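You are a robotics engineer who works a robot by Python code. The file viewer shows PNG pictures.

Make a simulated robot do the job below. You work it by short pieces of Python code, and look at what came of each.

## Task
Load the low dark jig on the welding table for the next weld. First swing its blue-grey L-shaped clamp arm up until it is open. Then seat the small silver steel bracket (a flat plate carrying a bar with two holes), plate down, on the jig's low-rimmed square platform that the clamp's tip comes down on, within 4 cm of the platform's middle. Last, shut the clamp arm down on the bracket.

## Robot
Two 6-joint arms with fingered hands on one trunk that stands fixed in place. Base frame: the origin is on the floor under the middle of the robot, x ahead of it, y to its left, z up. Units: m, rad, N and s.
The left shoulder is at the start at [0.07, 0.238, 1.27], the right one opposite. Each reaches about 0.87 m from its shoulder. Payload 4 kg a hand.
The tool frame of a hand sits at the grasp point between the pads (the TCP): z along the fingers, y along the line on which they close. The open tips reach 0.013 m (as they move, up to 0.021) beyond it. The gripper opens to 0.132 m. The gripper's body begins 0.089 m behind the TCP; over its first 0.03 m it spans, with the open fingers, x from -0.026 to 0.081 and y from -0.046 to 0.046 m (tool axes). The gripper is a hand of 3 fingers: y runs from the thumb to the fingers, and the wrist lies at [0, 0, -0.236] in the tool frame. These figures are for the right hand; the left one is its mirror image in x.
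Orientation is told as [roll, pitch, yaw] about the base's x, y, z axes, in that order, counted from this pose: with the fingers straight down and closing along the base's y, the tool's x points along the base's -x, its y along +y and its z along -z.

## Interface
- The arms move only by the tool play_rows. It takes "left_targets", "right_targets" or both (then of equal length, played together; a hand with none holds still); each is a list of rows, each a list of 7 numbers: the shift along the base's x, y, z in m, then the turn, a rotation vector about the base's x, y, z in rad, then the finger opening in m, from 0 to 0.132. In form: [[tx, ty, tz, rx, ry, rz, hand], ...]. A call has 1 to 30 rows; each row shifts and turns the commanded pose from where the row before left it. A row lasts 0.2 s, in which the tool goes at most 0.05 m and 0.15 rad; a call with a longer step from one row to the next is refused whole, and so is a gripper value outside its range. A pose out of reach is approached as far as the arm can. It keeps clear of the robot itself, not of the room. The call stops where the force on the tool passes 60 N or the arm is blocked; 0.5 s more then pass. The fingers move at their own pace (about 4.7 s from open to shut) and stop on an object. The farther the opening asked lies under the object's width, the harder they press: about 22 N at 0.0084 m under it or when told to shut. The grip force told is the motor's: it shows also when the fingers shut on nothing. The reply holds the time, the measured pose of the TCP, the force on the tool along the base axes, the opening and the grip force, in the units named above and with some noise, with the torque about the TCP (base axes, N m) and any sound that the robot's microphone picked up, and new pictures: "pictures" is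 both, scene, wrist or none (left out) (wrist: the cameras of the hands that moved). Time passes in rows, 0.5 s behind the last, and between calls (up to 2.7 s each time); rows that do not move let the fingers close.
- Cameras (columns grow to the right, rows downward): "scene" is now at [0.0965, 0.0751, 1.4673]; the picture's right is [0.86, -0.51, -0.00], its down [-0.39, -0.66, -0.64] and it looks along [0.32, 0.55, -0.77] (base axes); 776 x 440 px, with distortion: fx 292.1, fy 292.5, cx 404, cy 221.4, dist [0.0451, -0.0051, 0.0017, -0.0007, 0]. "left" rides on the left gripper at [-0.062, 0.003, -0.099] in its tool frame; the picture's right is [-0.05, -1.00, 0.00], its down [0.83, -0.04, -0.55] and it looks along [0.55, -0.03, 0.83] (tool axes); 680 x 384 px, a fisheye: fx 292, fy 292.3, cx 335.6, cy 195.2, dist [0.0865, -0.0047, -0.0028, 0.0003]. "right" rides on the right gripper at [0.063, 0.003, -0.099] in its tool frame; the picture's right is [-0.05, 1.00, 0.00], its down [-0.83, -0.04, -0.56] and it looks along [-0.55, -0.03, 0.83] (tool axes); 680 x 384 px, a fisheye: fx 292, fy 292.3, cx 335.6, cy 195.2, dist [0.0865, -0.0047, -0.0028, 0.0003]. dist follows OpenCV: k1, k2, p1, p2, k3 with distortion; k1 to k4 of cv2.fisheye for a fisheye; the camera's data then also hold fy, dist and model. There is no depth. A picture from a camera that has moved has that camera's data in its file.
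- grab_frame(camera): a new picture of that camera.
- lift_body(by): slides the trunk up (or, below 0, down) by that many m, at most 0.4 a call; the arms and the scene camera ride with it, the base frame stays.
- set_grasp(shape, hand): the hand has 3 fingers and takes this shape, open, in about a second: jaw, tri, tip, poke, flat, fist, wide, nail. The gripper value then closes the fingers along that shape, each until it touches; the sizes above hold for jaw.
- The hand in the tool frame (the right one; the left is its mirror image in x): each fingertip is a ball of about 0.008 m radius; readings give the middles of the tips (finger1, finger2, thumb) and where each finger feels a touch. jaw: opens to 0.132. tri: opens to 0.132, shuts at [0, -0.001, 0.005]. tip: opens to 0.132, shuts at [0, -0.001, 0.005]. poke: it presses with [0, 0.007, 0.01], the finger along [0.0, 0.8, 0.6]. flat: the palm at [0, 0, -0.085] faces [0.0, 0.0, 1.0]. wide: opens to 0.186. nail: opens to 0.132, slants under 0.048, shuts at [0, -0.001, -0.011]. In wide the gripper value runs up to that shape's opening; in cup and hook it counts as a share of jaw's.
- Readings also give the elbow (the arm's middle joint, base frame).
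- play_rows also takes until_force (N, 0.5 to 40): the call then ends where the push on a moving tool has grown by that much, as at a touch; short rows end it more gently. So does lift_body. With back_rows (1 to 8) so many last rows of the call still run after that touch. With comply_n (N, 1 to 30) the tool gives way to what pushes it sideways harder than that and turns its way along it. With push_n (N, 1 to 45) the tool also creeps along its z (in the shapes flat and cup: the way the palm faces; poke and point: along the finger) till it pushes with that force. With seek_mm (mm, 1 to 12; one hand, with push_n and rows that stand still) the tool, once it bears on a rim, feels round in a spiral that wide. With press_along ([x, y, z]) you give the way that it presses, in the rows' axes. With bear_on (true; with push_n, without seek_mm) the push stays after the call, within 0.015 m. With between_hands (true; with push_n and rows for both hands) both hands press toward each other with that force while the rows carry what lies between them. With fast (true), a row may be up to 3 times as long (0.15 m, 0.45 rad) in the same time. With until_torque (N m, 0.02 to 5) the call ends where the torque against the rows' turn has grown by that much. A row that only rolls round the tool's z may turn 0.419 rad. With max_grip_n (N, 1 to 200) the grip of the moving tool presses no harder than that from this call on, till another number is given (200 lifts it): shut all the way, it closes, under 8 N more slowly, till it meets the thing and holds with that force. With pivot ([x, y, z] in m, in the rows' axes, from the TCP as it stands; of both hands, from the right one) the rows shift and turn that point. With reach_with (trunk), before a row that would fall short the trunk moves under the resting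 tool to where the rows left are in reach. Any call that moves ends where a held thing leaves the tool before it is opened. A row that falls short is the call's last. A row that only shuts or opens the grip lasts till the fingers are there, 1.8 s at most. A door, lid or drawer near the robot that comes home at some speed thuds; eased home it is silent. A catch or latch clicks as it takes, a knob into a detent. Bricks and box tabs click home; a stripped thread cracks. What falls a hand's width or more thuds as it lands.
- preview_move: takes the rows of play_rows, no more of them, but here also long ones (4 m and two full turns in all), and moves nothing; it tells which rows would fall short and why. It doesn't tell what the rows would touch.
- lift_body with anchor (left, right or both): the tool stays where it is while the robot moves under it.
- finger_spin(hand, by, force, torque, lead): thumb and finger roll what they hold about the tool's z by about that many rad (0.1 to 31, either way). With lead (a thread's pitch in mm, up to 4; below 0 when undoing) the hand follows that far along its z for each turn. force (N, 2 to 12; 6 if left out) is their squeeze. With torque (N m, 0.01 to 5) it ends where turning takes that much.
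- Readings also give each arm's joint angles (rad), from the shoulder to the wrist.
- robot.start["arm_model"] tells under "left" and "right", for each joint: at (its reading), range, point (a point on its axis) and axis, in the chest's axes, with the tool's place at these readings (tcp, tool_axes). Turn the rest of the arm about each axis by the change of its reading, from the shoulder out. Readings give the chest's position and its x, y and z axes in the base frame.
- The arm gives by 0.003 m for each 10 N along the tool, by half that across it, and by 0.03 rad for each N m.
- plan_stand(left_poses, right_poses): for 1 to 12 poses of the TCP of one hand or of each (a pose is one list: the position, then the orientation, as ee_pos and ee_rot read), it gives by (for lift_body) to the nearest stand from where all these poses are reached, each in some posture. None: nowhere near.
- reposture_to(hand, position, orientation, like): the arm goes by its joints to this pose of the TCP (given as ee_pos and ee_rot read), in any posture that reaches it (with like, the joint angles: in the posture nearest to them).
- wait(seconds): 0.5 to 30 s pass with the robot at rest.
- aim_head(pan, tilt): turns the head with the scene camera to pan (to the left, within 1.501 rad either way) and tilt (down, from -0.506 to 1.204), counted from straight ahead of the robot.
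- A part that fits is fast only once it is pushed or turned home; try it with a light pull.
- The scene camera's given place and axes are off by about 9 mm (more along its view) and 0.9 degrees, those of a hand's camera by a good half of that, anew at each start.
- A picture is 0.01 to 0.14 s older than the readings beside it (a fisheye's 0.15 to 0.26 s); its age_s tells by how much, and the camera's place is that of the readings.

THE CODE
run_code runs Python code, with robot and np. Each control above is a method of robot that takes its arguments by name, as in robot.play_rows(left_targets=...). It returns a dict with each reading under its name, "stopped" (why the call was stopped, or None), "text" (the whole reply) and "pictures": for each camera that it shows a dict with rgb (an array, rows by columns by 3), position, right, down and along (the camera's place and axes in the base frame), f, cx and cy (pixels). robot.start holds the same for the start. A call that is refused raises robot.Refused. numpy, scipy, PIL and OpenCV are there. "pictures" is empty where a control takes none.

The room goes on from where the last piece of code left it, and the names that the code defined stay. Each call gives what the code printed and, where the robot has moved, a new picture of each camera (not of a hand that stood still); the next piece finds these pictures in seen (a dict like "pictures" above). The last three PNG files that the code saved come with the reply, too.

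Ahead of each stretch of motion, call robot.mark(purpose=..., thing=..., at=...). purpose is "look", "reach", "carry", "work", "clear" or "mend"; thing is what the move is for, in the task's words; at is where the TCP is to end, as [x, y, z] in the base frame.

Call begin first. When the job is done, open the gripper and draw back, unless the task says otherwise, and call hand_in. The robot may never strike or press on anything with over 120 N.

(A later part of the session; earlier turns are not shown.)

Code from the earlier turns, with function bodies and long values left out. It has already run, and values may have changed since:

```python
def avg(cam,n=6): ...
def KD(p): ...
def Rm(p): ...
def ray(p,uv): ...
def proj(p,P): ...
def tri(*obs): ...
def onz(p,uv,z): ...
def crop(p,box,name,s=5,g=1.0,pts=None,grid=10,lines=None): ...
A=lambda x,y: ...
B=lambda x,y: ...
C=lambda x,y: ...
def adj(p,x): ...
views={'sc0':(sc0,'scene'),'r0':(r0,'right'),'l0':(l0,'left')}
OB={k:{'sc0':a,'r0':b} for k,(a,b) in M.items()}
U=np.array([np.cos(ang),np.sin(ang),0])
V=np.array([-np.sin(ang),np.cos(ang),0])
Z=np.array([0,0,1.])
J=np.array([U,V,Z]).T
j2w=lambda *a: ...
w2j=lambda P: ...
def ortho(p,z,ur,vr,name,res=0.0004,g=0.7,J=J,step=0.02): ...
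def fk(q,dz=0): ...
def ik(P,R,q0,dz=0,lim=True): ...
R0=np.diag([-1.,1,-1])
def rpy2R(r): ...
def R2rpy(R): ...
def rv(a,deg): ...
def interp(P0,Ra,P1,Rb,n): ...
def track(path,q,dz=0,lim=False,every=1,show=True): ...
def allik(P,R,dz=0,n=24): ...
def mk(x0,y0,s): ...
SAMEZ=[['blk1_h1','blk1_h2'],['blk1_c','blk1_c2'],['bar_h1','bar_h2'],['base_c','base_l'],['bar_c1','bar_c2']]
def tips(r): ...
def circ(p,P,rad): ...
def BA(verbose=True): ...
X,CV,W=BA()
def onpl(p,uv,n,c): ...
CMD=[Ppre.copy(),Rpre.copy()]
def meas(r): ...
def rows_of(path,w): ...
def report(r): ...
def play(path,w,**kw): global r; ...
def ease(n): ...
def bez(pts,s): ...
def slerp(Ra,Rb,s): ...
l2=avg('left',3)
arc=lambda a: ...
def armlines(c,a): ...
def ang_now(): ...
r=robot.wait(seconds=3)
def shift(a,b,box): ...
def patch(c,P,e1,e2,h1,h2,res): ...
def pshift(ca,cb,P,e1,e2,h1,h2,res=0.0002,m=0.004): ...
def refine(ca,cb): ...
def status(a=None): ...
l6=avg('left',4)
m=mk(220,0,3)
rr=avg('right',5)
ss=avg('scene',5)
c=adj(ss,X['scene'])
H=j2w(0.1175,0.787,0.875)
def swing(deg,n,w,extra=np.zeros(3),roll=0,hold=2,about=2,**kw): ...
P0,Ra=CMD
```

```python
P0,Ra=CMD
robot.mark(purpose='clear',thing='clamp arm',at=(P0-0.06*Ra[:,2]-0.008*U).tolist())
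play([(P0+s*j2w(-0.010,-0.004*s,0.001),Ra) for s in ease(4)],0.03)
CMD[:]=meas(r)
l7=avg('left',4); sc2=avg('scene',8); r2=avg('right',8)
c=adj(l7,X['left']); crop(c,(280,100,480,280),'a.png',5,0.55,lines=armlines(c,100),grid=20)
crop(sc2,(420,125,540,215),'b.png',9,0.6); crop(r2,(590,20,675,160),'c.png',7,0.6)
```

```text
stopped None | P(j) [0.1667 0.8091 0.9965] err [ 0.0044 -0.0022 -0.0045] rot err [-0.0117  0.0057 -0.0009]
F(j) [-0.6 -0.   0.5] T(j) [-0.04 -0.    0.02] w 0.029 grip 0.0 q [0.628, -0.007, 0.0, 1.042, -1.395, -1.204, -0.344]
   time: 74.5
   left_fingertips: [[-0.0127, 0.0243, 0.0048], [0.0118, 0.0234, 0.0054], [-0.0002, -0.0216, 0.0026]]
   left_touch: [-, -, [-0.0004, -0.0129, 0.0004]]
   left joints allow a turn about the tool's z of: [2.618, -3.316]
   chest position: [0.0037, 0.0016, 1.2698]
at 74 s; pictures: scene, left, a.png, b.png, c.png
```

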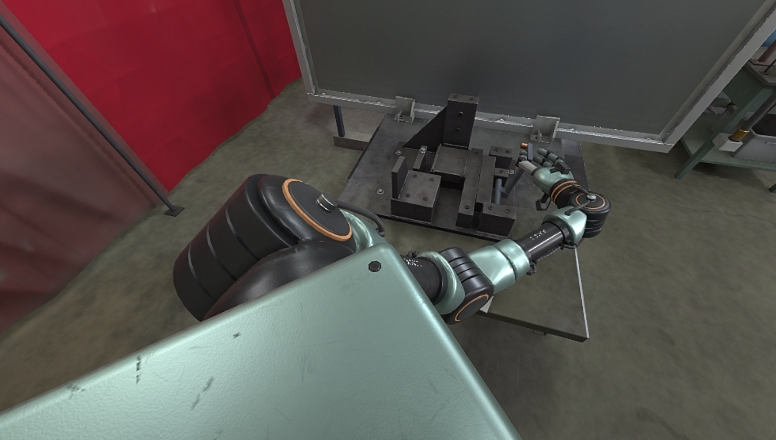

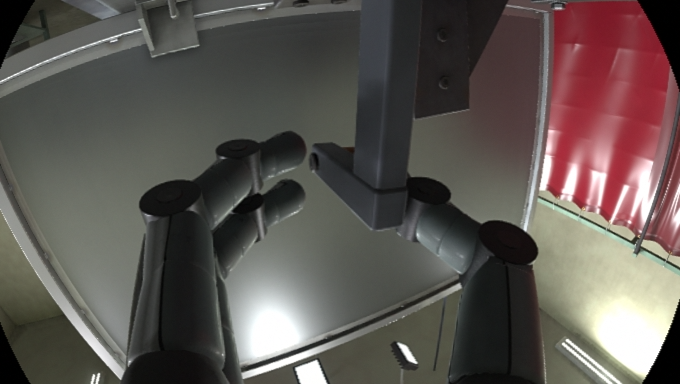

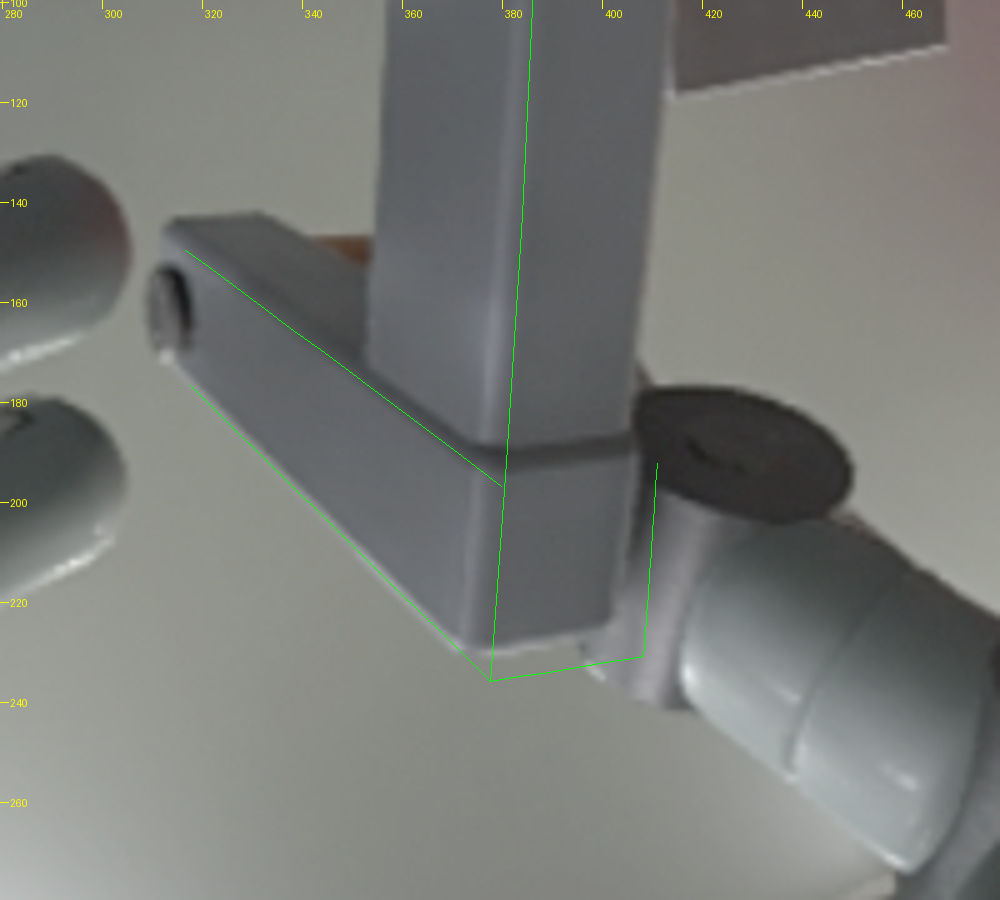

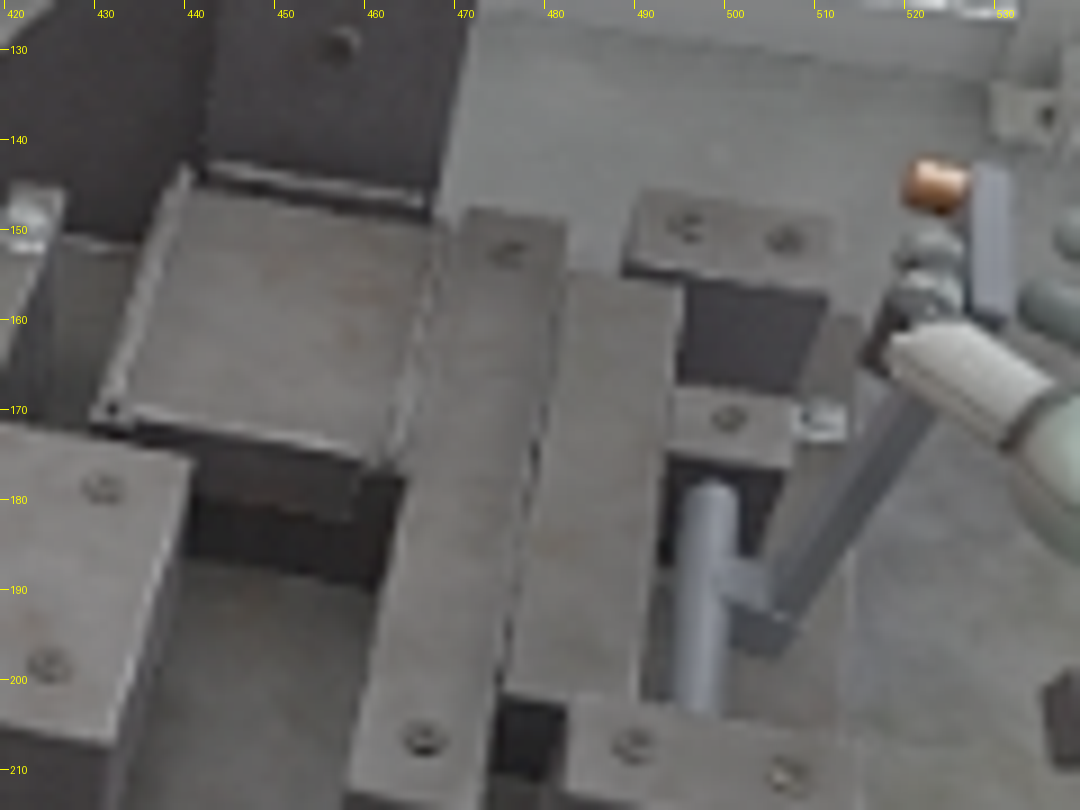

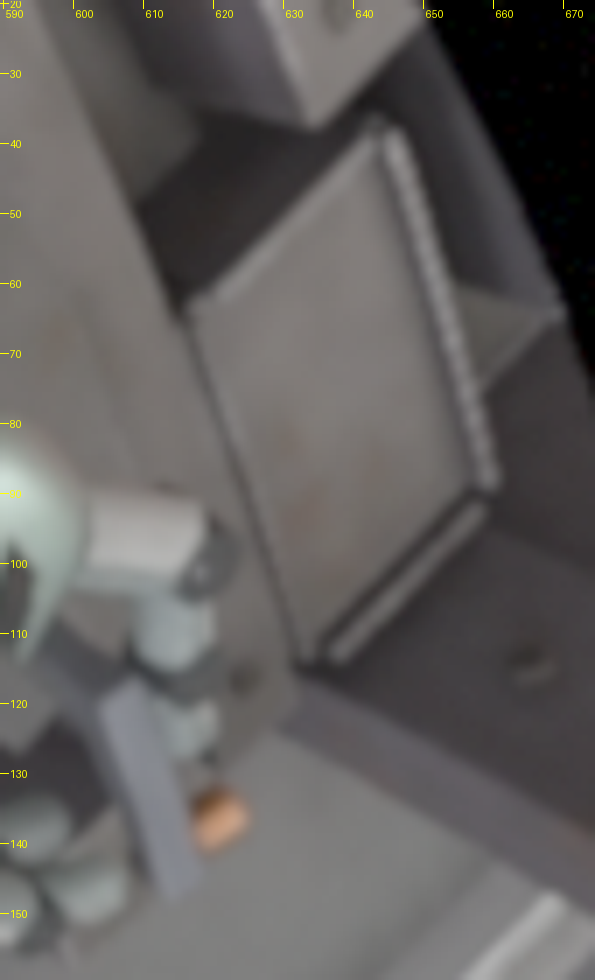

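```python
c=adj(l7,X['left']); m=mk(280,100,5)
OPEN={}
for k,uv in (('arm_corner_out',m(464,655)),('tip_h',m(164,310))):
    p0=w2j(W[k]); p=w2j(onpl(c,uv,V,p0[1])); OPEN[k]=p
    for a_ in (99,100,101,102):
        Rr=(J.T@rv(V,a_)@J)[np.ix_([0,2],[0,2])]; print(k,p,a_,np.linalg.solve(np.eye(2)-Rr,p[[0,2]]-Rr@p0[[0,2]]))
s=mk(420,125,9); q=mk(590,20,7); a=mk(310,50,6)
views['sc2']=(sc2,'scene'); views['r2']=(r2,'right'); views['l2']=(l2,'left'); views['l6']=(l6,'left')
for k,uv in dict(bar_h2=s(508,253),bar_h1=s(424,739),blk2_h=s(729,418),blk3_h1=s(688,227),blk3_h2=s(784,240),blk1_h1=s(634,746),blk1_h2=s(786,774),big_h=s(102,487),big_c=s(194,460)).items(): OB[k]['sc2']=uv
for k,uv in dict(bar_h2=q(243,680),big_c=q(313,130)).items(): OB[k]['r2']=uv
m=mk(220,40,4)
for k,uv in dict(bar_h2=m(268,119),big_h=m(582,880),big_c=m(524,676),bolt_m=m(306,827),tip_h=m(320,406),arm_corner_out=m(484,543)).items(): OB[k]['l2']=uv
m6=mk(220,0,3)
OB['bar_h2']['l6']=m6(387,207); OB['bolt_m']['l6']=m6(501,805)
OB['far_r']={'l1':a(116,297),'sc2':s(424,200),'r2':q(331,660),'l2':m(247,252),'l6':m6(376,319)}
OB['far_l']={'l1':a(118,640),'sc2':s(210,166),'r2':q(484,503),'l2':m(267,521)}
OB['left_f']={'l1':a(124,675),'sc2':s(187,170),'r2':q(491,485),'l2':m(272,550)}
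OB['left_n']={'l1':a(494,955),'sc2':s(114,398),'r2':q(391,132),'l2':m(483,770)}
OB['near_r']={'sc2':s(366,457),'r2':q(215,299),'l6':m6(704,414)}
OB['upr_b']={'sc2':s(339,44),'r2':q(530,664),'l1':(291.3,131.3)}
X,CV,W=BA()
sca=CV['sc0']
for zt in (0.8015,):
    bp=[onz(sca,uv,zt) for uv in (C(120,458),C(688,750),C(215,295),C(758,563))]; print(bp,np.linalg.norm(bp[1]-bp[0]),np.linalg.norm(bp[3]-bp[2]))
    for h in (0.03,0.033,0.036): print(h,[onz(sca,uv,zt+h) for uv in (C(229,214),C(797,490),C(272,142),C(836,407))])
```

```text
arm_corner_out [0.1695 0.7774 1.0032] 99 [0.118  0.8714]
arm_corner_out [0.1695 0.7774 1.0032] 100 [0.1172 0.8728]
arm_corner_out [0.1695 0.7774 1.0032] 101 [0.1165 0.8742]
arm_corner_out [0.1695 0.7774 1.0032] 102 [0.1157 0.8756]
tip_h [0.1704 0.8381 0.9956] 99 [0.1177 0.8709]
tip_h [0.1704 0.8381 0.9956] 100 [0.117  0.8723]
tip_h [0.1704 0.8381 0.9956] 101 [0.1163 0.8737]
tip_h [0.1704 0.8381 0.9956] 102 [0.1156 0.875 ]
{'scene': array([ 0.0127, -0.0015, -0.0137, -0.0042,  0.002 ,  0.0004]), 'right': array([ 0.0036, -0.0013,  0.0032,  0.0011, -0.0003, -0.0034]), 'left': array([-0.0022, -0.0036, -0.0054, -0.0018,  0.0023, -0.003 ])} 29.354682969543898
blk1_h1 [0.0974 0.694  0.8953] [0.1, 0.4, 0.1, 0.1]
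blk1_h2 [0.1415 0.6945 0.895 ] [0.2, 0.5, 0.2]
bar_h1 [0.0374 0.6996 0.8759] [0.1, 0.5, 0.2, 0.3]
bar_h2 [0.0372 0.9501 0.8765] [0.1, 0.2, 0.0, 0.4, 0.3, 0.3, 0.5]
blk2_h [0.1164 0.8557 0.8927] [0.1, 0.1, 0.1]
blk3_h1 [0.0952 0.953  0.8972] [0.1, 0.3, 0.1]
blk3_h2 [0.1283 0.9538 0.8969] [0.1, 0.1, 0.0]
big_h [-0.0786  0.7751  0.886 ] [0.1, 0.5, 0.3, 0.2, 0.3]
tip_h [-0.0138  0.839   0.9028] [0.2, 0.4, 0.2, 0.1]
arm_corner_out [-0.0205  0.7783  0.9006] [0.2, 0.5, 0.1, 0.1]
arm_corner_in [-0.005   0.7965  0.9021] [0.3, 0.6, 0.4]
arm_root_near [0.1246 0.7813 0.9046] [0.3, 0.4]
arm_root_far [0.1243 0.7985 0.9063] [0.0, 0.0]
blk1_c [0.1626 0.6725 0.8932] [0.2, 0.2]
blk1_c2 [0.0785 0.6717 0.8934] [0.1, 0.4, 0.0]
bolt [0.1639 0.9599 0.8177] [0.1, 0.1]
big_c [-0.0532  0.7987  0.8841] [0.1, 0.3, 0.2, 0.2, 0.3, 0.1]
base_c [0.177  0.6612 0.8094] [0.4, 0.7]
table_c [0.3492 0.4508 0.8002] [0.1, 0.2]
base_l [-0.2538  0.6636  0.8095] [0.1, 0.2]
bolt_l [-0.2349  0.7494  0.8187] [0.0, 0.0]
br_nl [-0.0006  0.479   0.8009] [0.1, 0.1]
bar_c1 [0.0567 0.6755 0.8722] [0.3, 0.6, 0.3]
bar_c2 [0.0184 0.6754 0.8724] [0.3, 0.5, 0.6]
bolt_m [-0.1324  0.8889  0.8999] [0.4, 0.6, 0.4, 0.5]
far_r [0.0015 0.9701 0.8793] [0.6, 0.3, 0.3, 0.5, 0.7]
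far_l [-0.0773  0.9652  0.8819] [0.0, 0.2, 0.9, 0.5]
left_f [-0.0851  0.9623  0.8817] [0.1, 0.2, 0.2, 0.1]
left_n [-0.0863  0.8243  0.8802] [0.4, 0.7, 0.3, 0.4]
near_r [0.0018 0.8213 0.88  ] [0.4, 0.4, 0.2]
upr_b [-0.0388  0.9804  0.9301] [0.2, 0.1, 0.2]
[array([0.1, 0.2]), array([0.2, 1.3]), array([-1.8,  0.4]), array([0.4, 0.4]), array([0.1, 0.3]), array([ 1.1, -0.3]), array([-0.2,  0.2]), array([-0. , -0.8]), array([-0.7,  1. ])]
[array([0.3391, 0.3379, 0.8015]), array([0.4061, 0.2215, 0.8015]), array([0.3823, 0.3618, 0.8015]), array([0.4479, 0.2468, 0.8015])] 0.134249173898329 0.1324001139957933
0.03 [array([0.3843, 0.3648, 0.8315]), array([0.4505, 0.2479, 0.8315]), array([0.4044, 0.3758, 0.8315]), array([0.4715, 0.2588, 0.8315])]
0.033 [array([0.3829, 0.3634, 0.8345]), array([0.4489, 0.2471, 0.8345]), array([0.4029, 0.3744, 0.8345]), array([0.4697, 0.258 , 0.8345])]
0.036 [array([0.3815, 0.362 , 0.8375]), array([0.4472, 0.2463, 0.8375]), array([0.4014, 0.373 , 0.8375]), array([0.4679, 0.2571, 0.8375])]
at 74 s; pictures: none, as the robot has not moved
```

```python
H=j2w(0.117,0.787,0.873)
POPEN,ROPEN=CMD[0].copy(),CMD[1].copy()
ba=np.radians(-60.4); BL=np.array([np.cos(ba),np.sin(ba),0]); BN=np.cross(Z,BL)   # BN: toward the tab side
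TILT=24
Rpl=rv(U,TILT)@rv(Z,-135.2)@R0; Rpk=rv(Z,-60.4-44.8)@Rpl
print(Rpk)
Bc=np.array([0.4159,0.3052,0.82])+0.0015*BN
Pab=Bc+0.085*Z-0.01*BL
P0,Ra=CMD
Pb=P0+j2w(-0.003,-0.055,0.004)
path=[(P0+(Pb-P0)*s,Ra) for s in (0.1,0.3,0.6,1.0)]
n=22
for k in range(1,n+1):
    s=k/n; sp=np.sin(s*np.pi/2)
    path.append((bez([Pb,Pb+j2w(0,-0.10,0),Pab+0.09*Z,Pab],sp),slerp(Ra,Rpk,s*s*(3-2*s)*0.6+0.4*s)))
rows=rows_of(path,[0.03]*4+[0.04]*n); print(np.linalg.norm(np.array(rows)[:,:3],axis=1).max(),np.linalg.norm(np.array(rows)[:,3:6],axis=1).max())
qq=np.array(r['left_joint angles'])
for i,(P,R) in enumerate(path):
    qq,e=ik(P,R,qq)
    if i%2: print(i,qq.round(2),round(e,4),'tcp',w2j(P).round(3),'cam',w2j(P+R@[-0.085,0,-0.1]).round(3),'wrist',w2j(P-0.236*R[:,2]).round(2),'elb',fk(qq)[2][3].round(2))
print(robot.preview_move(left_targets=rows)['text'])
```

```text
[[ 0.4512 -0.8695  0.2009]
 [-0.7943 -0.4939 -0.3537]
 [ 0.4067  0.     -0.9135]]
0.023792162549576525 0.13277920441984428
1 [ 0.59 -0.03  0.    1.1  -1.41 -1.22 -0.36] 0.0 tcp [0.166 0.793 0.998] cam [0.194 0.685 0.928] wrist [0.26 0.58 1.03] elb [0.27 0.23 1.02]
3 [ 0.49 -0.09  0.    1.27 -1.44 -1.25 -0.43] 0.0 tcp [0.164 0.754 1.   ] cam [0.192 0.646 0.931] wrist [0.25 0.54 1.03] elb [0.25 0.21 1.  ]
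5 [ 0.32 -0.16  0.    1.54 -1.41 -1.18 -0.63] 0.0 tcp [0.158 0.709 1.   ] cam [0.174 0.596 0.936] wrist [0.23 0.49 1.04] elb [0.2  0.19 0.98]
7 [ 0.12 -0.23  0.    1.82 -1.3  -1.08 -0.89] 0.0 tcp [0.145 0.664 0.997] cam [0.141 0.545 0.942] wrist [0.19 0.44 1.05] elb [0.14 0.16 0.97]
9 [-0.06 -0.28  0.    2.09 -1.08 -0.99 -1.22] 0.0 tcp [0.128 0.622 0.992] cam [0.1   0.501 0.949] wrist [0.13 0.4  1.07] elb [0.08 0.15 0.96]
11 [-0.22 -0.23  0.    2.3  -0.74 -1.03 -1.54] 0.0 tcp [0.11  0.585 0.983] cam [0.055 0.469 0.956] wrist [0.08 0.37 1.08] elb [0.03 0.17 0.96]
13 [-0.32  0.03  0.    2.45 -0.38 -1.22 -1.65] 0.0 tcp [0.094 0.557 0.971] cam [0.014 0.453 0.963] wrist [0.03 0.37 1.1 ] elb [-0.    0.25  0.96]
15 [-0.39  0.52  0.    2.51  0.01 -1.32 -1.45] 0.0 tcp [0.082 0.537 0.957] cam [-0.019  0.453  0.967] wrist [-0.01  0.39  1.11] elb [-0.01  0.4   1.  ]
17 [-0.49  1.11  0.    2.49  0.37 -1.11 -1.16] 0.0 tcp [0.074 0.524 0.942] cam [-0.041  0.467  0.968] wrist [-0.04  0.41  1.12] elb [0.03 0.52 1.13]
19 [-0.59  1.57  0.    2.4   0.6  -0.77 -1.04] 0.0028 tcp [0.069 0.518 0.927] cam [-0.052  0.488  0.967] wrist [-0.04  0.45  1.12] elb [0.1  0.56 1.25]
21 [-0.54  1.57  0.    2.29  1.02 -0.69 -1.52] 0.0001 tcp [0.068 0.515 0.916] cam [-0.054  0.511  0.964] wrist [-0.04  0.49  1.12] elb [0.1  0.56 1.26]
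23 [-0.71  1.97  0.    2.18  1.4  -0.35 -1.72] 0.0 tcp [0.067 0.514 0.908] cam [-0.051  0.531  0.962] wrist [-0.03  0.52  1.12] elb [0.17 0.53 1.35]
25 [-0.76  2.1   0.    2.1   1.92 -0.29 -2.21] 0.0 tcp [0.067 0.514 0.905] cam [-0.047  0.545  0.962] wrist [-0.03  0.54  1.12] elb [0.2  0.51 1.37]
left hand would fall short: row 7, 8, 9, 10, 11, 12, 13, 14 (row 7: the arm would meet the robot's body; short by 0.023 m and 0.07 rad; another posture of the arm reaches the last pose; with reach_with the robot looks for a place from which the rows are in reach)
left fingertips at the last pose, as now bent (base frame): [[0.386, 0.311, 0.895], [0.396, 0.291, 0.905], [0.43, 0.324, 0.902]]
at 74 s; pictures: scene
```

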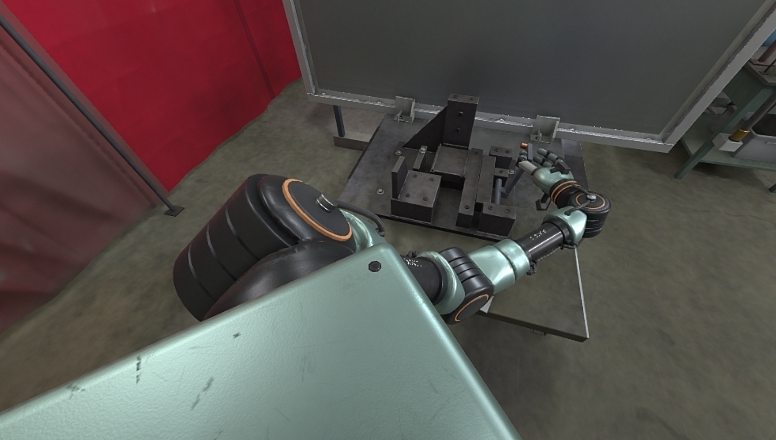

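```python
def jpath(Pa,Ra,Pb,Rb,qseed,ss,qseed2=None):
    qa,_=ik(Pa,Ra,qseed); qb,e=ik(Pb,Rb,qa if qseed2 is None else qseed2); print(qa.round(2),qb.round(2),e)
    out=[]
    for s in ss:
        P,R,_=fk(qa+(qb-qa)*s); u_,_,vt=np.linalg.svd(R); out.append((P,u_@vt))
    if abs(ss[-1]-1)<1e-9: out[-1]=(Pb,Rb)
    return out
def check(path,w,every=2):
    rows=rows_of(path,w); print(len(rows),np.linalg.norm(np.array(rows)[:,:3],axis=1).max(),np.linalg.norm(np.array(rows)[:,3:6],axis=1).max())
    qq=np.array(r['left_joint angles'])
    for i,(P,R) in enumerate(path):
        qq,e=ik(P,R,qq)
        if i%every==every-1: print(i,qq.round(2),round(e,4),'tcp',w2j(P).round(3),'cam',w2j(P+R@[-0.085,0,-0.1]).round(3),'wrist',w2j(P-0.236*R[:,2]).round(2))
    print(robot.preview_move(left_targets=rows)['text'])
Pab=Bc+0.07*Z-0.005*BL
Pb=P0+j2w(-0.003,-0.05,0.004)
path=[(P0+(Pb-P0)*s,Ra) for s in (0.1,0.3,0.6,1.0)]+jpath(Pb,Ra,Pab,Rpk,r['left_joint angles'],np.sin(np.arange(1,25)/24*np.pi/2),[-0.15,0.9,0,2.05,1.15,-1.38,-2.25])
ww=[0.03]*6+[0.04]*22
check(path,ww)
```

```text
[ 0.5  -0.08  0.    1.25 -1.44 -1.24 -0.43] [-0.16  0.94  0.    2.08  1.19 -1.38 -2.22] 1.755516476114138e-14
28 0.041183898490323605 0.13619603004746764
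1 [ 0.6  -0.03  0.    1.09 -1.4  -1.22 -0.36] 0.0 tcp [0.166 0.794 0.998] cam [0.194 0.686 0.928] wrist [0.26 0.58 1.03]
3 [ 0.5  -0.08  0.    1.25 -1.44 -1.24 -0.43] 0.0 tcp [0.164 0.759 1.   ] cam [0.192 0.651 0.931] wrist [0.25 0.54 1.03]
5 [ 0.41  0.05  0.    1.36 -1.09 -1.26 -0.66] 0.0 tcp [0.112 0.774 0.946] cam [0.133 0.652 0.903] wrist [0.2  0.57 1.02]
7 [ 0.33  0.18  0.    1.46 -0.76 -1.28 -0.89] 0.0 tcp [0.079 0.777 0.907] cam [0.084 0.647 0.89 ] wrist [0.14 0.58 1.02]
9 [ 0.25  0.31  0.    1.57 -0.43 -1.29 -1.11] 0.0 tcp [0.061 0.77  0.883] cam [0.043 0.64  0.888] wrist [0.1  0.59 1.03]
11 [ 0.17  0.43  0.    1.66 -0.12 -1.31 -1.32] 0.0 tcp [0.057 0.751 0.869] cam [0.012 0.63  0.894] wrist [0.06 0.59 1.04]
13 [ 0.1   0.54  0.    1.75  0.16 -1.32 -1.52] 0.0 tcp [0.06  0.722 0.864] cam [-0.011  0.619  0.904] wrist [0.03 0.58 1.05]
15 [ 0.03  0.64  0.    1.84  0.42 -1.34 -1.7 ] 0.0 tcp [0.067 0.685 0.864] cam [-0.026  0.607  0.915] wrist [0.01 0.58 1.07]
17 [-0.03  0.73  0.    1.91  0.64 -1.35 -1.85] 0.0 tcp [0.072 0.643 0.867] cam [-0.035  0.593  0.924] wrist [-0.    0.57  1.08]
19 [-0.08  0.8   0.    1.97  0.84 -1.36 -1.98] 0.0 tcp [0.075 0.601 0.873] cam [-0.039  0.579  0.933] wrist [-0.01  0.56  1.09]
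21 [-0.11  0.86  0.    2.02  0.99 -1.37 -2.09] 0.0 tcp [0.075 0.565 0.879] cam [-0.041  0.565  0.939] wrist [-0.02  0.55  1.1 ]
23 [-0.14  0.9   0.    2.05  1.1  -1.37 -2.16] 0.0 tcp [0.074 0.537 0.884] cam [-0.042  0.554  0.943] wrist [-0.02  0.54  1.1 ]
25 [-0.16  0.93  0.    2.07  1.16 -1.38 -2.21] 0.0 tcp [0.073 0.519 0.889] cam [-0.042  0.547  0.946] wrist [-0.02  0.54  1.1 ]
27 [-0.16  0.94  0.    2.08  1.19 -1.38 -2.22] 0.0 tcp [0.072 0.513 0.89 ] cam [-0.042  0.544  0.947] wrist [-0.02  0.54  1.11]
every row is in reach
left fingertips at the last pose, as now bent (base frame): [[0.389, 0.306, 0.88], [0.399, 0.287, 0.89], [0.432, 0.319, 0.887]]
at 74 s; pictures: scene
```

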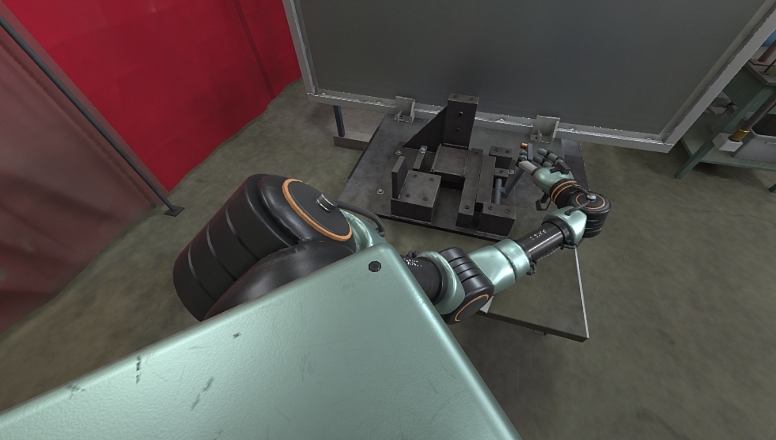

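```python
n=24
path=[(P0+(Pb-P0)*s,Ra) for s in (0.1,0.3,0.6,1.0)]
for k in range(1,n+1):
    s=k/n; sp=0.5*s+0.5*np.sin(s*np.pi/2)
    path.append((bez([Pb,j2w(0.07,0.715,0.99),j2w(0.085,0.56,0.975),Pab],sp),slerp(Ra,Rpk,sp)))
check(path,ww)
```

```text
28 0.020099751242241743 0.12052452817426304
1 [ 0.6  -0.03  0.    1.09 -1.4  -1.22 -0.36] 0.0 tcp [0.166 0.794 0.998] cam [0.194 0.686 0.928] wrist [0.26 0.58 1.03]
3 [ 0.5  -0.08  0.    1.25 -1.44 -1.24 -0.43] 0.0 tcp [0.164 0.759 1.   ] cam [0.192 0.651 0.931] wrist [0.25 0.54 1.03]
5 [ 0.29 -0.02  0.    1.62 -1.16 -1.13 -0.79] 0.0 tcp [0.137 0.741 0.997] cam [0.138 0.624 0.939] wrist [0.19 0.52 1.05]
7 [ 0.13  0.08  0.    1.88 -0.82 -1.12 -1.09] 0.0 tcp [0.117 0.718 0.993] cam [0.091 0.597 0.949] wrist [0.13 0.49 1.07]
9 [ 0.01  0.24  0.    2.08 -0.49 -1.19 -1.28] 0.0 tcp [0.103 0.691 0.987] cam [0.051 0.574 0.959] wrist [0.07 0.48 1.09]
11 [-0.1   0.45  0.    2.21 -0.17 -1.26 -1.34] 0.0 tcp [0.093 0.662 0.98 ] cam [0.018 0.555 0.968] wrist [0.03 0.47 1.1 ]
13 [-0.19  0.72  0.    2.29  0.12 -1.26 -1.31] 0.0 tcp [0.087 0.633 0.972] cam [-0.007  0.541  0.975] wrist [0.   0.47 1.12]
15 [-0.28  0.99  0.    2.32  0.38 -1.15 -1.24] 0.0 tcp [0.083 0.606 0.962] cam [-0.024  0.532  0.979] wrist [-0.02  0.47  1.13]
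17 [-0.37  1.25  0.    2.32  0.59 -0.99 -1.22] 0.0 tcp [0.08  0.582 0.951] cam [-0.036  0.528  0.979] wrist [-0.03  0.48  1.13]
19 [-0.43  1.4   0.    2.3   0.79 -0.85 -1.32] 0.0 tcp [0.078 0.561 0.939] cam [-0.043  0.527  0.977] wrist [-0.04  0.49  1.13]
21 [-0.38  1.32  0.    2.25  0.99 -0.91 -1.63] 0.0 tcp [0.077 0.544 0.926] cam [-0.046  0.529  0.972] wrist [-0.04  0.5   1.13]
23 [-0.3   1.17  0.    2.2   1.12 -1.07 -1.9 ] 0.0 tcp [0.075 0.53  0.914] cam [-0.046  0.533  0.964] wrist [-0.03  0.51  1.12]
25 [-0.22  1.04  0.    2.14  1.17 -1.24 -2.09] 0.0 tcp [0.074 0.52  0.901] cam [-0.044  0.538  0.956] wrist [-0.03  0.53  1.11]
27 [-0.16  0.94  0.    2.08  1.19 -1.38 -2.22] 0.0 tcp [0.072 0.513 0.89 ] cam [-0.042  0.544  0.947] wrist [-0.02  0.54  1.11]
every row is in reach
left fingertips at the last pose, as now bent (base frame): [[0.389, 0.307, 0.88], [0.399, 0.287, 0.89], [0.432, 0.32, 0.887]]
at 74 s; pictures: scene
```

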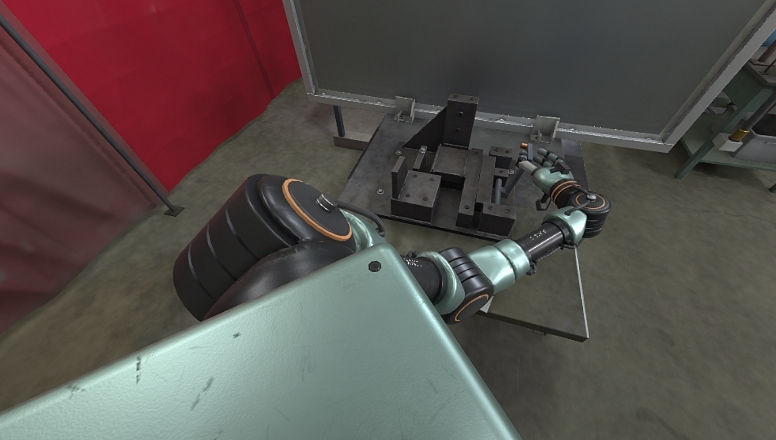

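```python
n=24
Pb=P0+j2w(-0.005,-0.072,0.004)
path=[(P0+(Pb-P0)*s,Ra) for s in (0.07,0.22,0.45,0.72,1.0)]
for k in range(1,n+1):
    s=k/n; sp=0.5*s+0.5*np.sin(s*np.pi/2)
    path.append((bez([Pb,j2w(0.085,0.695,0.985),j2w(0.115,0.56,0.95),Pab],sp),slerp(Ra,Rpk,sp)))
ww=[0.03]*7+[0.04]*22
check(path,ww,3)
pv=robot.preview_move(left_targets=rows_of(path,ww))['text']
if pv.startswith('every'):
    robot.mark(purpose='reach',thing='bracket',at=Pab.tolist())
    play(path,ww)
    l8=avg('left',4); crop(l8,(220,20,460,280),'a.png',4,0.8,grid=20)
```

```text
29 0.020239565212721355 0.12052452817426304
2 [ 0.55 -0.05  0.    1.17 -1.42 -1.23 -0.39] 0.0 tcp [0.164 0.777 0.998] cam [0.193 0.669 0.929] wrist [0.26 0.56 1.03]
5 [ 0.34 -0.1   0.    1.51 -1.35 -1.18 -0.63] 0.0 tcp [0.15  0.73  0.998] cam [0.165 0.616 0.934] wrist [0.22 0.51 1.04]
8 [ 0.1   0.01  0.    1.9  -0.89 -1.1  -1.1 ] 0.0 tcp [0.126 0.699 0.988] cam [0.099 0.579 0.944] wrist [0.13 0.48 1.06]
11 [-0.05  0.22  0.    2.15 -0.41 -1.2  -1.39] 0.0 tcp [0.111 0.662 0.975] cam [0.047 0.549 0.955] wrist [0.07 0.46 1.09]
14 [-0.16  0.52  0.    2.27  0.03 -1.27 -1.45] 0.0 tcp [0.104 0.623 0.961] cam [0.01  0.531 0.963] wrist [0.02 0.46 1.11]
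17 [-0.24  0.83  0.    2.3   0.42 -1.21 -1.46] 0.0 tcp [0.098 0.588 0.944] cam [-0.014  0.524  0.967] wrist [-0.01  0.47  1.12]
20 [-0.28  1.03  0.    2.27  0.75 -1.11 -1.6 ] 0.0 tcp [0.093 0.558 0.928] cam [-0.028  0.524  0.966] wrist [-0.02  0.49  1.12]
23 [-0.26  1.06  0.    2.21  1.   -1.14 -1.86] 0.0 tcp [0.086 0.535 0.912] cam [-0.036  0.53   0.961] wrist [-0.02  0.51  1.12]
26 [-0.2   0.99  0.    2.13  1.14 -1.28 -2.1 ] 0.0 tcp [0.078 0.52  0.898] cam [-0.04   0.538  0.953] wrist [-0.02  0.53  1.11]
every row is in reach
left fingertips at the last pose, as now bent (base frame): [[0.389, 0.307, 0.88], [0.399, 0.287, 0.89], [0.432, 0.32, 0.887]]
stopped None | P(j) [0.0722 0.5141 0.8876] err [ 0.0002  0.0012 -0.0024] rot err [ 0.0015 -0.0016  0.0024]
F(j) [ 0.7 -1.6  0.1] T(j) [ 0.   -0.01 -0.02] w 0.0399 grip 0.0 q [-0.18, 0.956, 0.0, 2.089, 1.19, -1.354, -2.215]
   time: 80.8
   left_fingertips: [[-0.0123, 0.0287, 0.0059], [0.0122, 0.0282, 0.0044], [0.0003, -0.0292, 0.0043]]
   left joints allow a turn about the tool's z of: [0.698, -5.236]
   chest position: [0.0032, 0.0012, 1.2696]
at 81 s; pictures: scene, left, a.png
```

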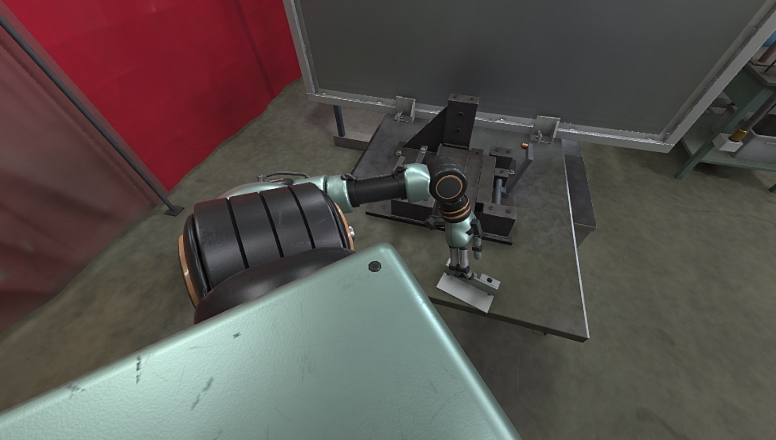

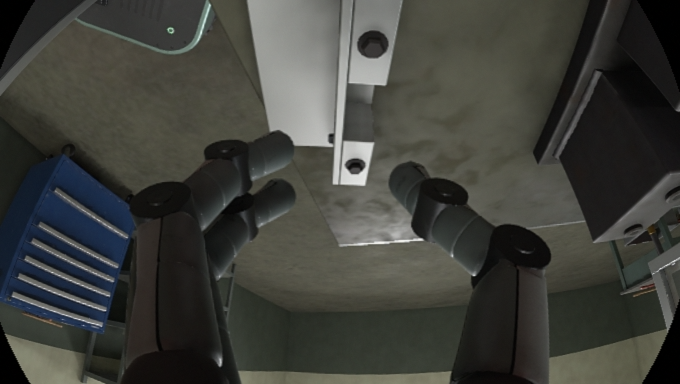

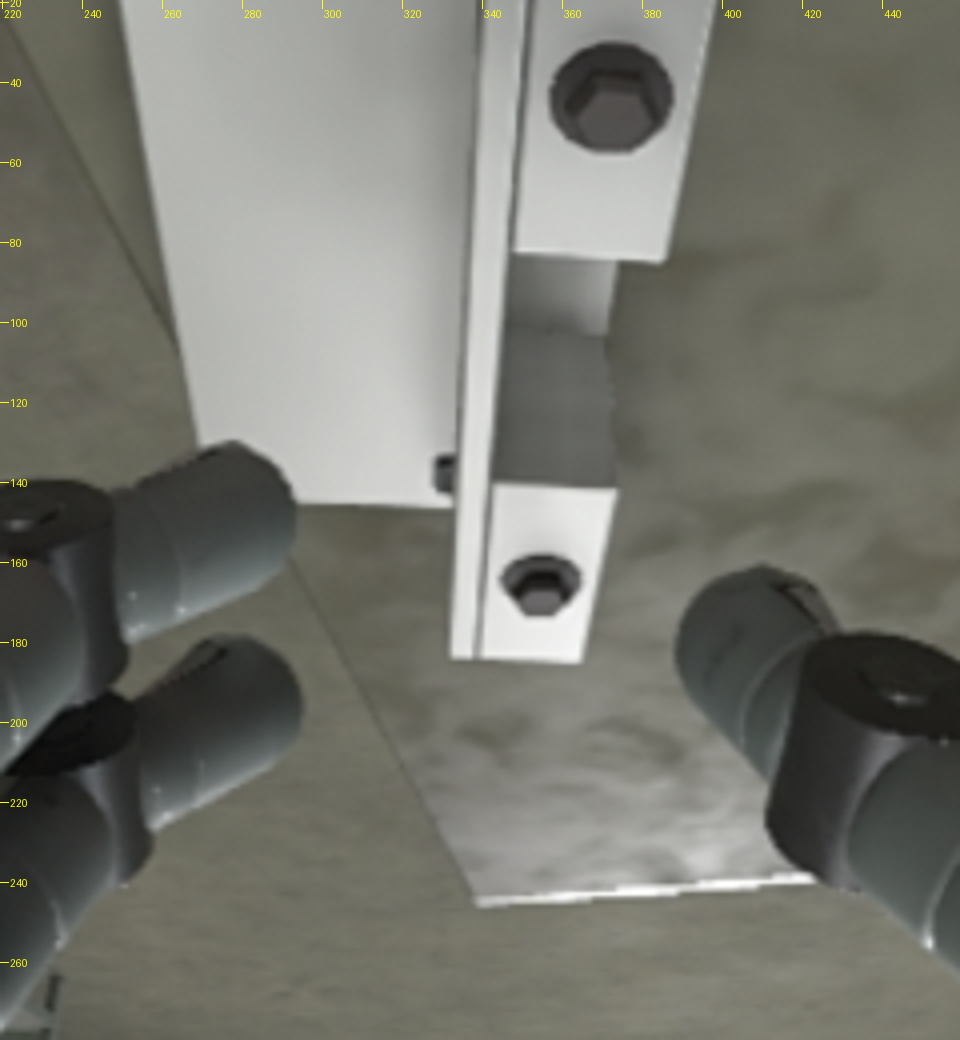

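```python
m=mk(220,20,4); views['l8']=(l8,'left')
OB['b_wr']={'sc0':C(797,490),'l8':m(450,659)}
OB['b_tr']={'sc0':C(837,406),'l8':m(582,663)}
OB['b_nr_out']={'sc0':C(630,309),'l8':m(618,488)}
OB['b_nr_in']={'sc0':C(603,372),'l8':m(493,484)}
OB['b_nl_out']={'sc0':C(459,227),'l8':m(666,263)}
OB['b_nl_in']={'sc0':C(433,290),'l8':m(513,250)}
OB['table_c']['l8']=m(477,908)
SAMEZ.append(['b_wr','b_tr','b_nr_out','b_nl_out'])
X,CV,W=BA(False)
BJ=np.array([BL,BN,Z]).T
for k in W:
    if k.startswith('b_') or k in('br_nl','table_c'): print(k,W[k],BJ.T@W[k],[round(float(np.linalg.norm(proj(CV[v],W[k])[0]-uv)),1) for v,uv in OB[k].items()])
zb=W['b_wr'][2]
print('wall',[BJ.T@onz(CV['l8'],m(*uv),zb) for uv in ((450,659),(473,659),(482,0),(523,0),(464,370),(498,370))])
print('left end',[BJ.T@onz(CV['sc0'],uv,zb) for uv in (C(229,214),C(272,142))])
s0=(BJ.T@W['b_nr_out'])[0]; print('block foot',BJ.T@onpl(CV['l8'],m(607,335),BL,s0))
s0=(BJ.T@W['b_wr'])[0]; print('plate end',BJ.T@onpl(CV['l8'],m(400,505),BL,s0))
for z_ in (0.802,0.804): print('plate edge',[BJ.T@onz(CV['l8'],m(*uv),z_) for uv in ((121,0),(199,448))],[BJ.T@onz(CV['sc0'],uv,z_) for uv in (C(120,458),C(688,750))])
for k in ('far_r','far_l','left_f','left_n','near_r','tip_h'): print(k,w2j(W[k]))
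print(BJ.T@Bc)
```

```text
{'scene': array([ 0.0127, -0.0008, -0.0145, -0.0043,  0.0016,  0.0014]), 'right': array([ 0.0031, -0.0012,  0.0032,  0.0016, -0.0003, -0.0033]), 'left': array([-0.0016, -0.0037, -0.0053, -0.0022,  0.0021, -0.0027])} 31.03221263942331
table_c [0.5664 0.0704 0.8007] [0.2186 0.5273 0.8007] [0.1, 0.2, 0.0]
br_nl [0.34   0.3382 0.8014] [-0.1262  0.4627  0.8014] [0.0, 0.1]
b_wr [0.4477 0.2464 0.8397] [0.0069 0.5109 0.8397] [0.4, 0.3]
b_tr [0.4684 0.2576 0.839 ] [0.0074 0.5345 0.839 ] [0.2, 0.1]
b_nr_out [0.4447 0.2977 0.8395] [-0.0392  0.5337  0.8395] [0.1, 0.1]
b_nr_in [0.4291 0.2883 0.8398] [-0.0387  0.5155  0.8398] [0.0, 0.0]
b_nl_out [0.4245 0.3327 0.8397] [-0.0796  0.5335  0.8397] [0.1, 0.1]
b_nl_in [0.4089 0.3232 0.8388] [-0.079   0.5152  0.8388] [0.3, 0.1]
wall [array([0.0072, 0.5111, 0.8397]), array([0.0068, 0.5151, 0.8397]), array([-0.111 ,  0.5096,  0.8397]), array([-0.1113,  0.5137,  0.8397]), array([-0.0601,  0.5103,  0.8397]), array([-0.0605,  0.5147,  0.8397])]
left end [array([-0.126 ,  0.5101,  0.8397]), array([-0.1257,  0.5327,  0.8397])]
block foot [-0.0392  0.5338  0.8053]
plate end [0.0069 0.5001 0.8043]
plate edge [array([-0.093 ,  0.4611,  0.802 ]), array([-0.0043,  0.4617,  0.802 ])] [array([-0.1262,  0.4623,  0.802 ]), array([0.0079, 0.4632, 0.802 ])]
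plate edge [array([-0.0939,  0.4617,  0.804 ]), array([-0.0064,  0.4624,  0.804 ])] [array([-0.1258,  0.4613,  0.804 ]), array([0.0078, 0.4622, 0.804 ])]
far_r [0.0018 0.9704 0.8795]
far_l [-0.077   0.9655  0.8821]
left_f [-0.0848  0.9626  0.8819]
left_n [-0.086   0.8245  0.8805]
near_r [0.002  0.8216 0.8803]
tip_h [-0.0137  0.8393  0.9031]
[-0.0599  0.5139  0.82  ]
at 81 s; pictures: none, as the robot has not moved
```

```python
CMD[0]=meas(r)[0]; P0,Ra=CMD
Rpk=rv(Z,-59.9-44.8)@Rpl
Ppk=BJ@np.array([-0.0565,0.5125,0.8235])-0.004*Rpk[:,2]
robot.mark(purpose='reach',thing='bracket',at=Ppk.tolist())
play([(P0+(Ppk-P0)*s,slerp(Ra,Rpk,s)) for s in ease(10)],0.028)
if not r['stopped'] and np.linalg.norm(r['left_contact_force'])<4 and np.linalg.norm(meas(r)[0]-Ppk)<0.003:
    play([(Ppk,Rpk)]*3,0.0)
print([BJ.T@t for t in tips(r)])
l9=avg('left',4); crop(l9,(160,0,520,330),'a.png',3,0.8,grid=20)
```

```text
stopped None | P(j) [0.0768 0.5056 0.8282] err [-0.0015 -0.0042  0.001 ] rot err [-0.0028 -0.0035  0.004 ]
F(j) [ 0.7  0.1 -0.5] T(j) [ 0.01 -0.01  0.02] w 0.028 grip 0.1 q [-0.192, 0.733, 0.0, 1.984, 1.016, -1.384, -2.349]
   time: 83.1
   left_fingertips: [[-0.0121, 0.0218, 0.005], [0.0114, 0.0224, 0.0046], [0.0, -0.0228, 0.0043]]
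   left joints allow a turn about the tool's z of: [0.524, -5.236]
   chest position: [0.003, 0.001, 1.2696]
[array([-0.0672,  0.4862,  0.8187]), array([-0.0459,  0.4858,  0.8287]), array([-0.057 ,  0.5309,  0.8242])]
at 83 s; pictures: scene, left, a.png
```

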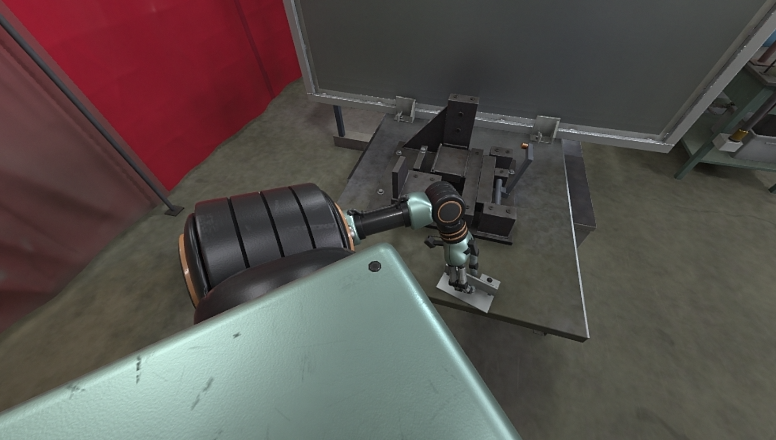

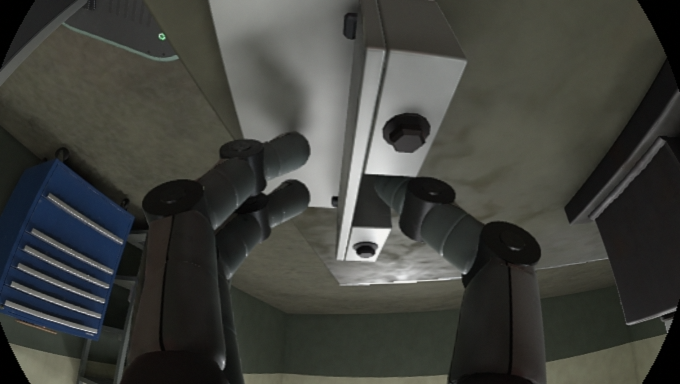

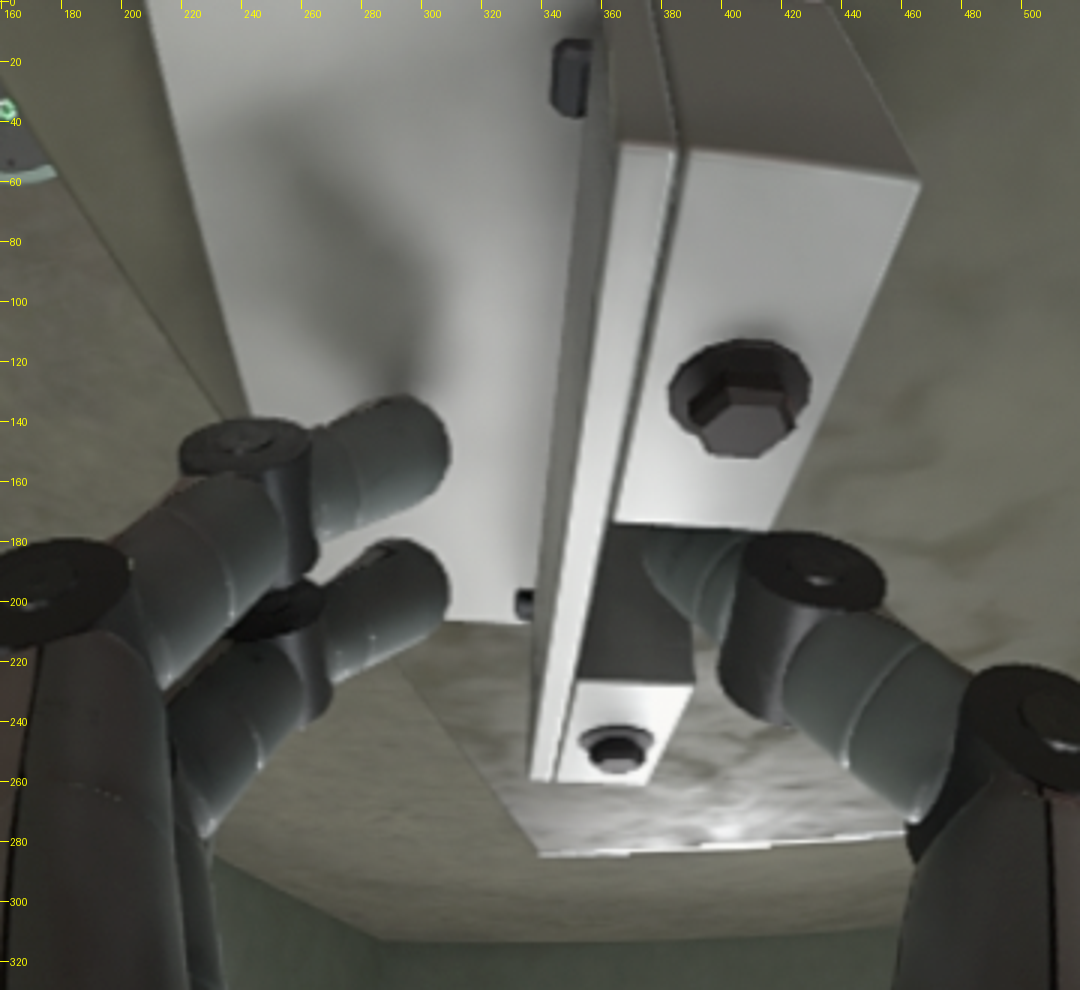

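```python
P0,Ra=CMD; P1=P0+0.003*BN
play([(P1,Ra)]*6,0.0)
print([BJ.T@t for t in tips(r)])
l10=avg('left',4); rgrip=r
m=mk(160,0,3); views['l9']=(l9,'left')
for k,uv in dict(b_wr=m(530,779),b_tr=m(647,785),b_nr_out=m(694,684),b_nr_in=m(578,680),b_nl_out=m(770,530),b_nl_in=m(614,521),table_c=m(539,857)).items(): OB[k]['l9']=uv
OB['b_wl']={'sc0':C(229,214),'l9':m(621,143)}; OB['b_tl']={'sc0':C(272,142),'l9':m(921,179)}
SAMEZ[-1]+=['b_wl','b_tl']
X,CV,W=BA(False)
BK=[k for k in W if k.startswith('b_')]
for k in BK: print(k,BJ.T@W[k],[round(float(np.linalg.norm(proj(CV[v],W[k])[0]-uv)),1) for v,uv in OB[k].items()])
c=adj(l10,X['left']); crop(c,(160,0,520,330),'a.png',3,0.8,grid=20,pts=proj(c,[W[k] for k in BK]))
```

```text
stopped None | P(j) [0.0787 0.5112 0.8293] err [-0.0004 -0.0015  0.0021] rot err [-0.0028 -0.0035  0.004 ]
F(j) [ 0.8 -0.5  0. ] T(j) [ 0.01 -0.01  0.01] w 0.0005 grip 22.2 q [-0.182, 0.731, 0.0, 1.976, 1.019, -1.389, -2.356]
   time: 84.8
   left_mean force: [-0.43, -0.23, 0.14]
   left_fingertips: [[-0.0122, 0.0089, 0.0044], [0.012, 0.0093, 0.0049], [0.0005, -0.0075, 0.0044]]
   left_touch: [[-0.0116, 0.0029, 0.0052], [0.012, 0.0028, 0.0056], [0.0003, -0.0023, 0.0036]]
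   left joints allow a turn about the tool's z of: [0.524, -5.236]
   chest position: [0.0033, 0.0009, 1.2695]
[array([-0.0673,  0.5049,  0.8203]), array([-0.045 ,  0.5048,  0.8298]), array([-0.0559,  0.5215,  0.8255])]
{'scene': array([ 0.0122, -0.0009, -0.0151, -0.0041,  0.0017,  0.0007]), 'right': array([ 0.0028, -0.0012,  0.0024,  0.0012,  0.    , -0.0035]), 'left': array([-0.0025, -0.0028, -0.0053, -0.0022,  0.002 , -0.0032])} 34.2073601608515
b_wr [0.0076 0.5113 0.8388] [0.4, 0.5, 0.3]
b_tr [0.0079 0.5348 0.8387] [0.3, 0.3, 0.2]
b_nr_out [-0.0386  0.5338  0.8387] [0.1, 0.3, 0.3]
b_nr_in [-0.038   0.5158  0.8387] [0.1, 0.3, 0.2]
b_nl_out [-0.0792  0.5336  0.8388] [0.1, 0.3, 0.2]
b_nl_in [-0.0792  0.5154  0.8389] [0.5, 0.6, 0.3]
b_wl [-0.125   0.5098  0.8393] [0.2, 0.0]
b_tl [-0.1252  0.5327  0.839 ] [0.1, 0.0]
at 85 s; pictures: scene, left, a.png
```

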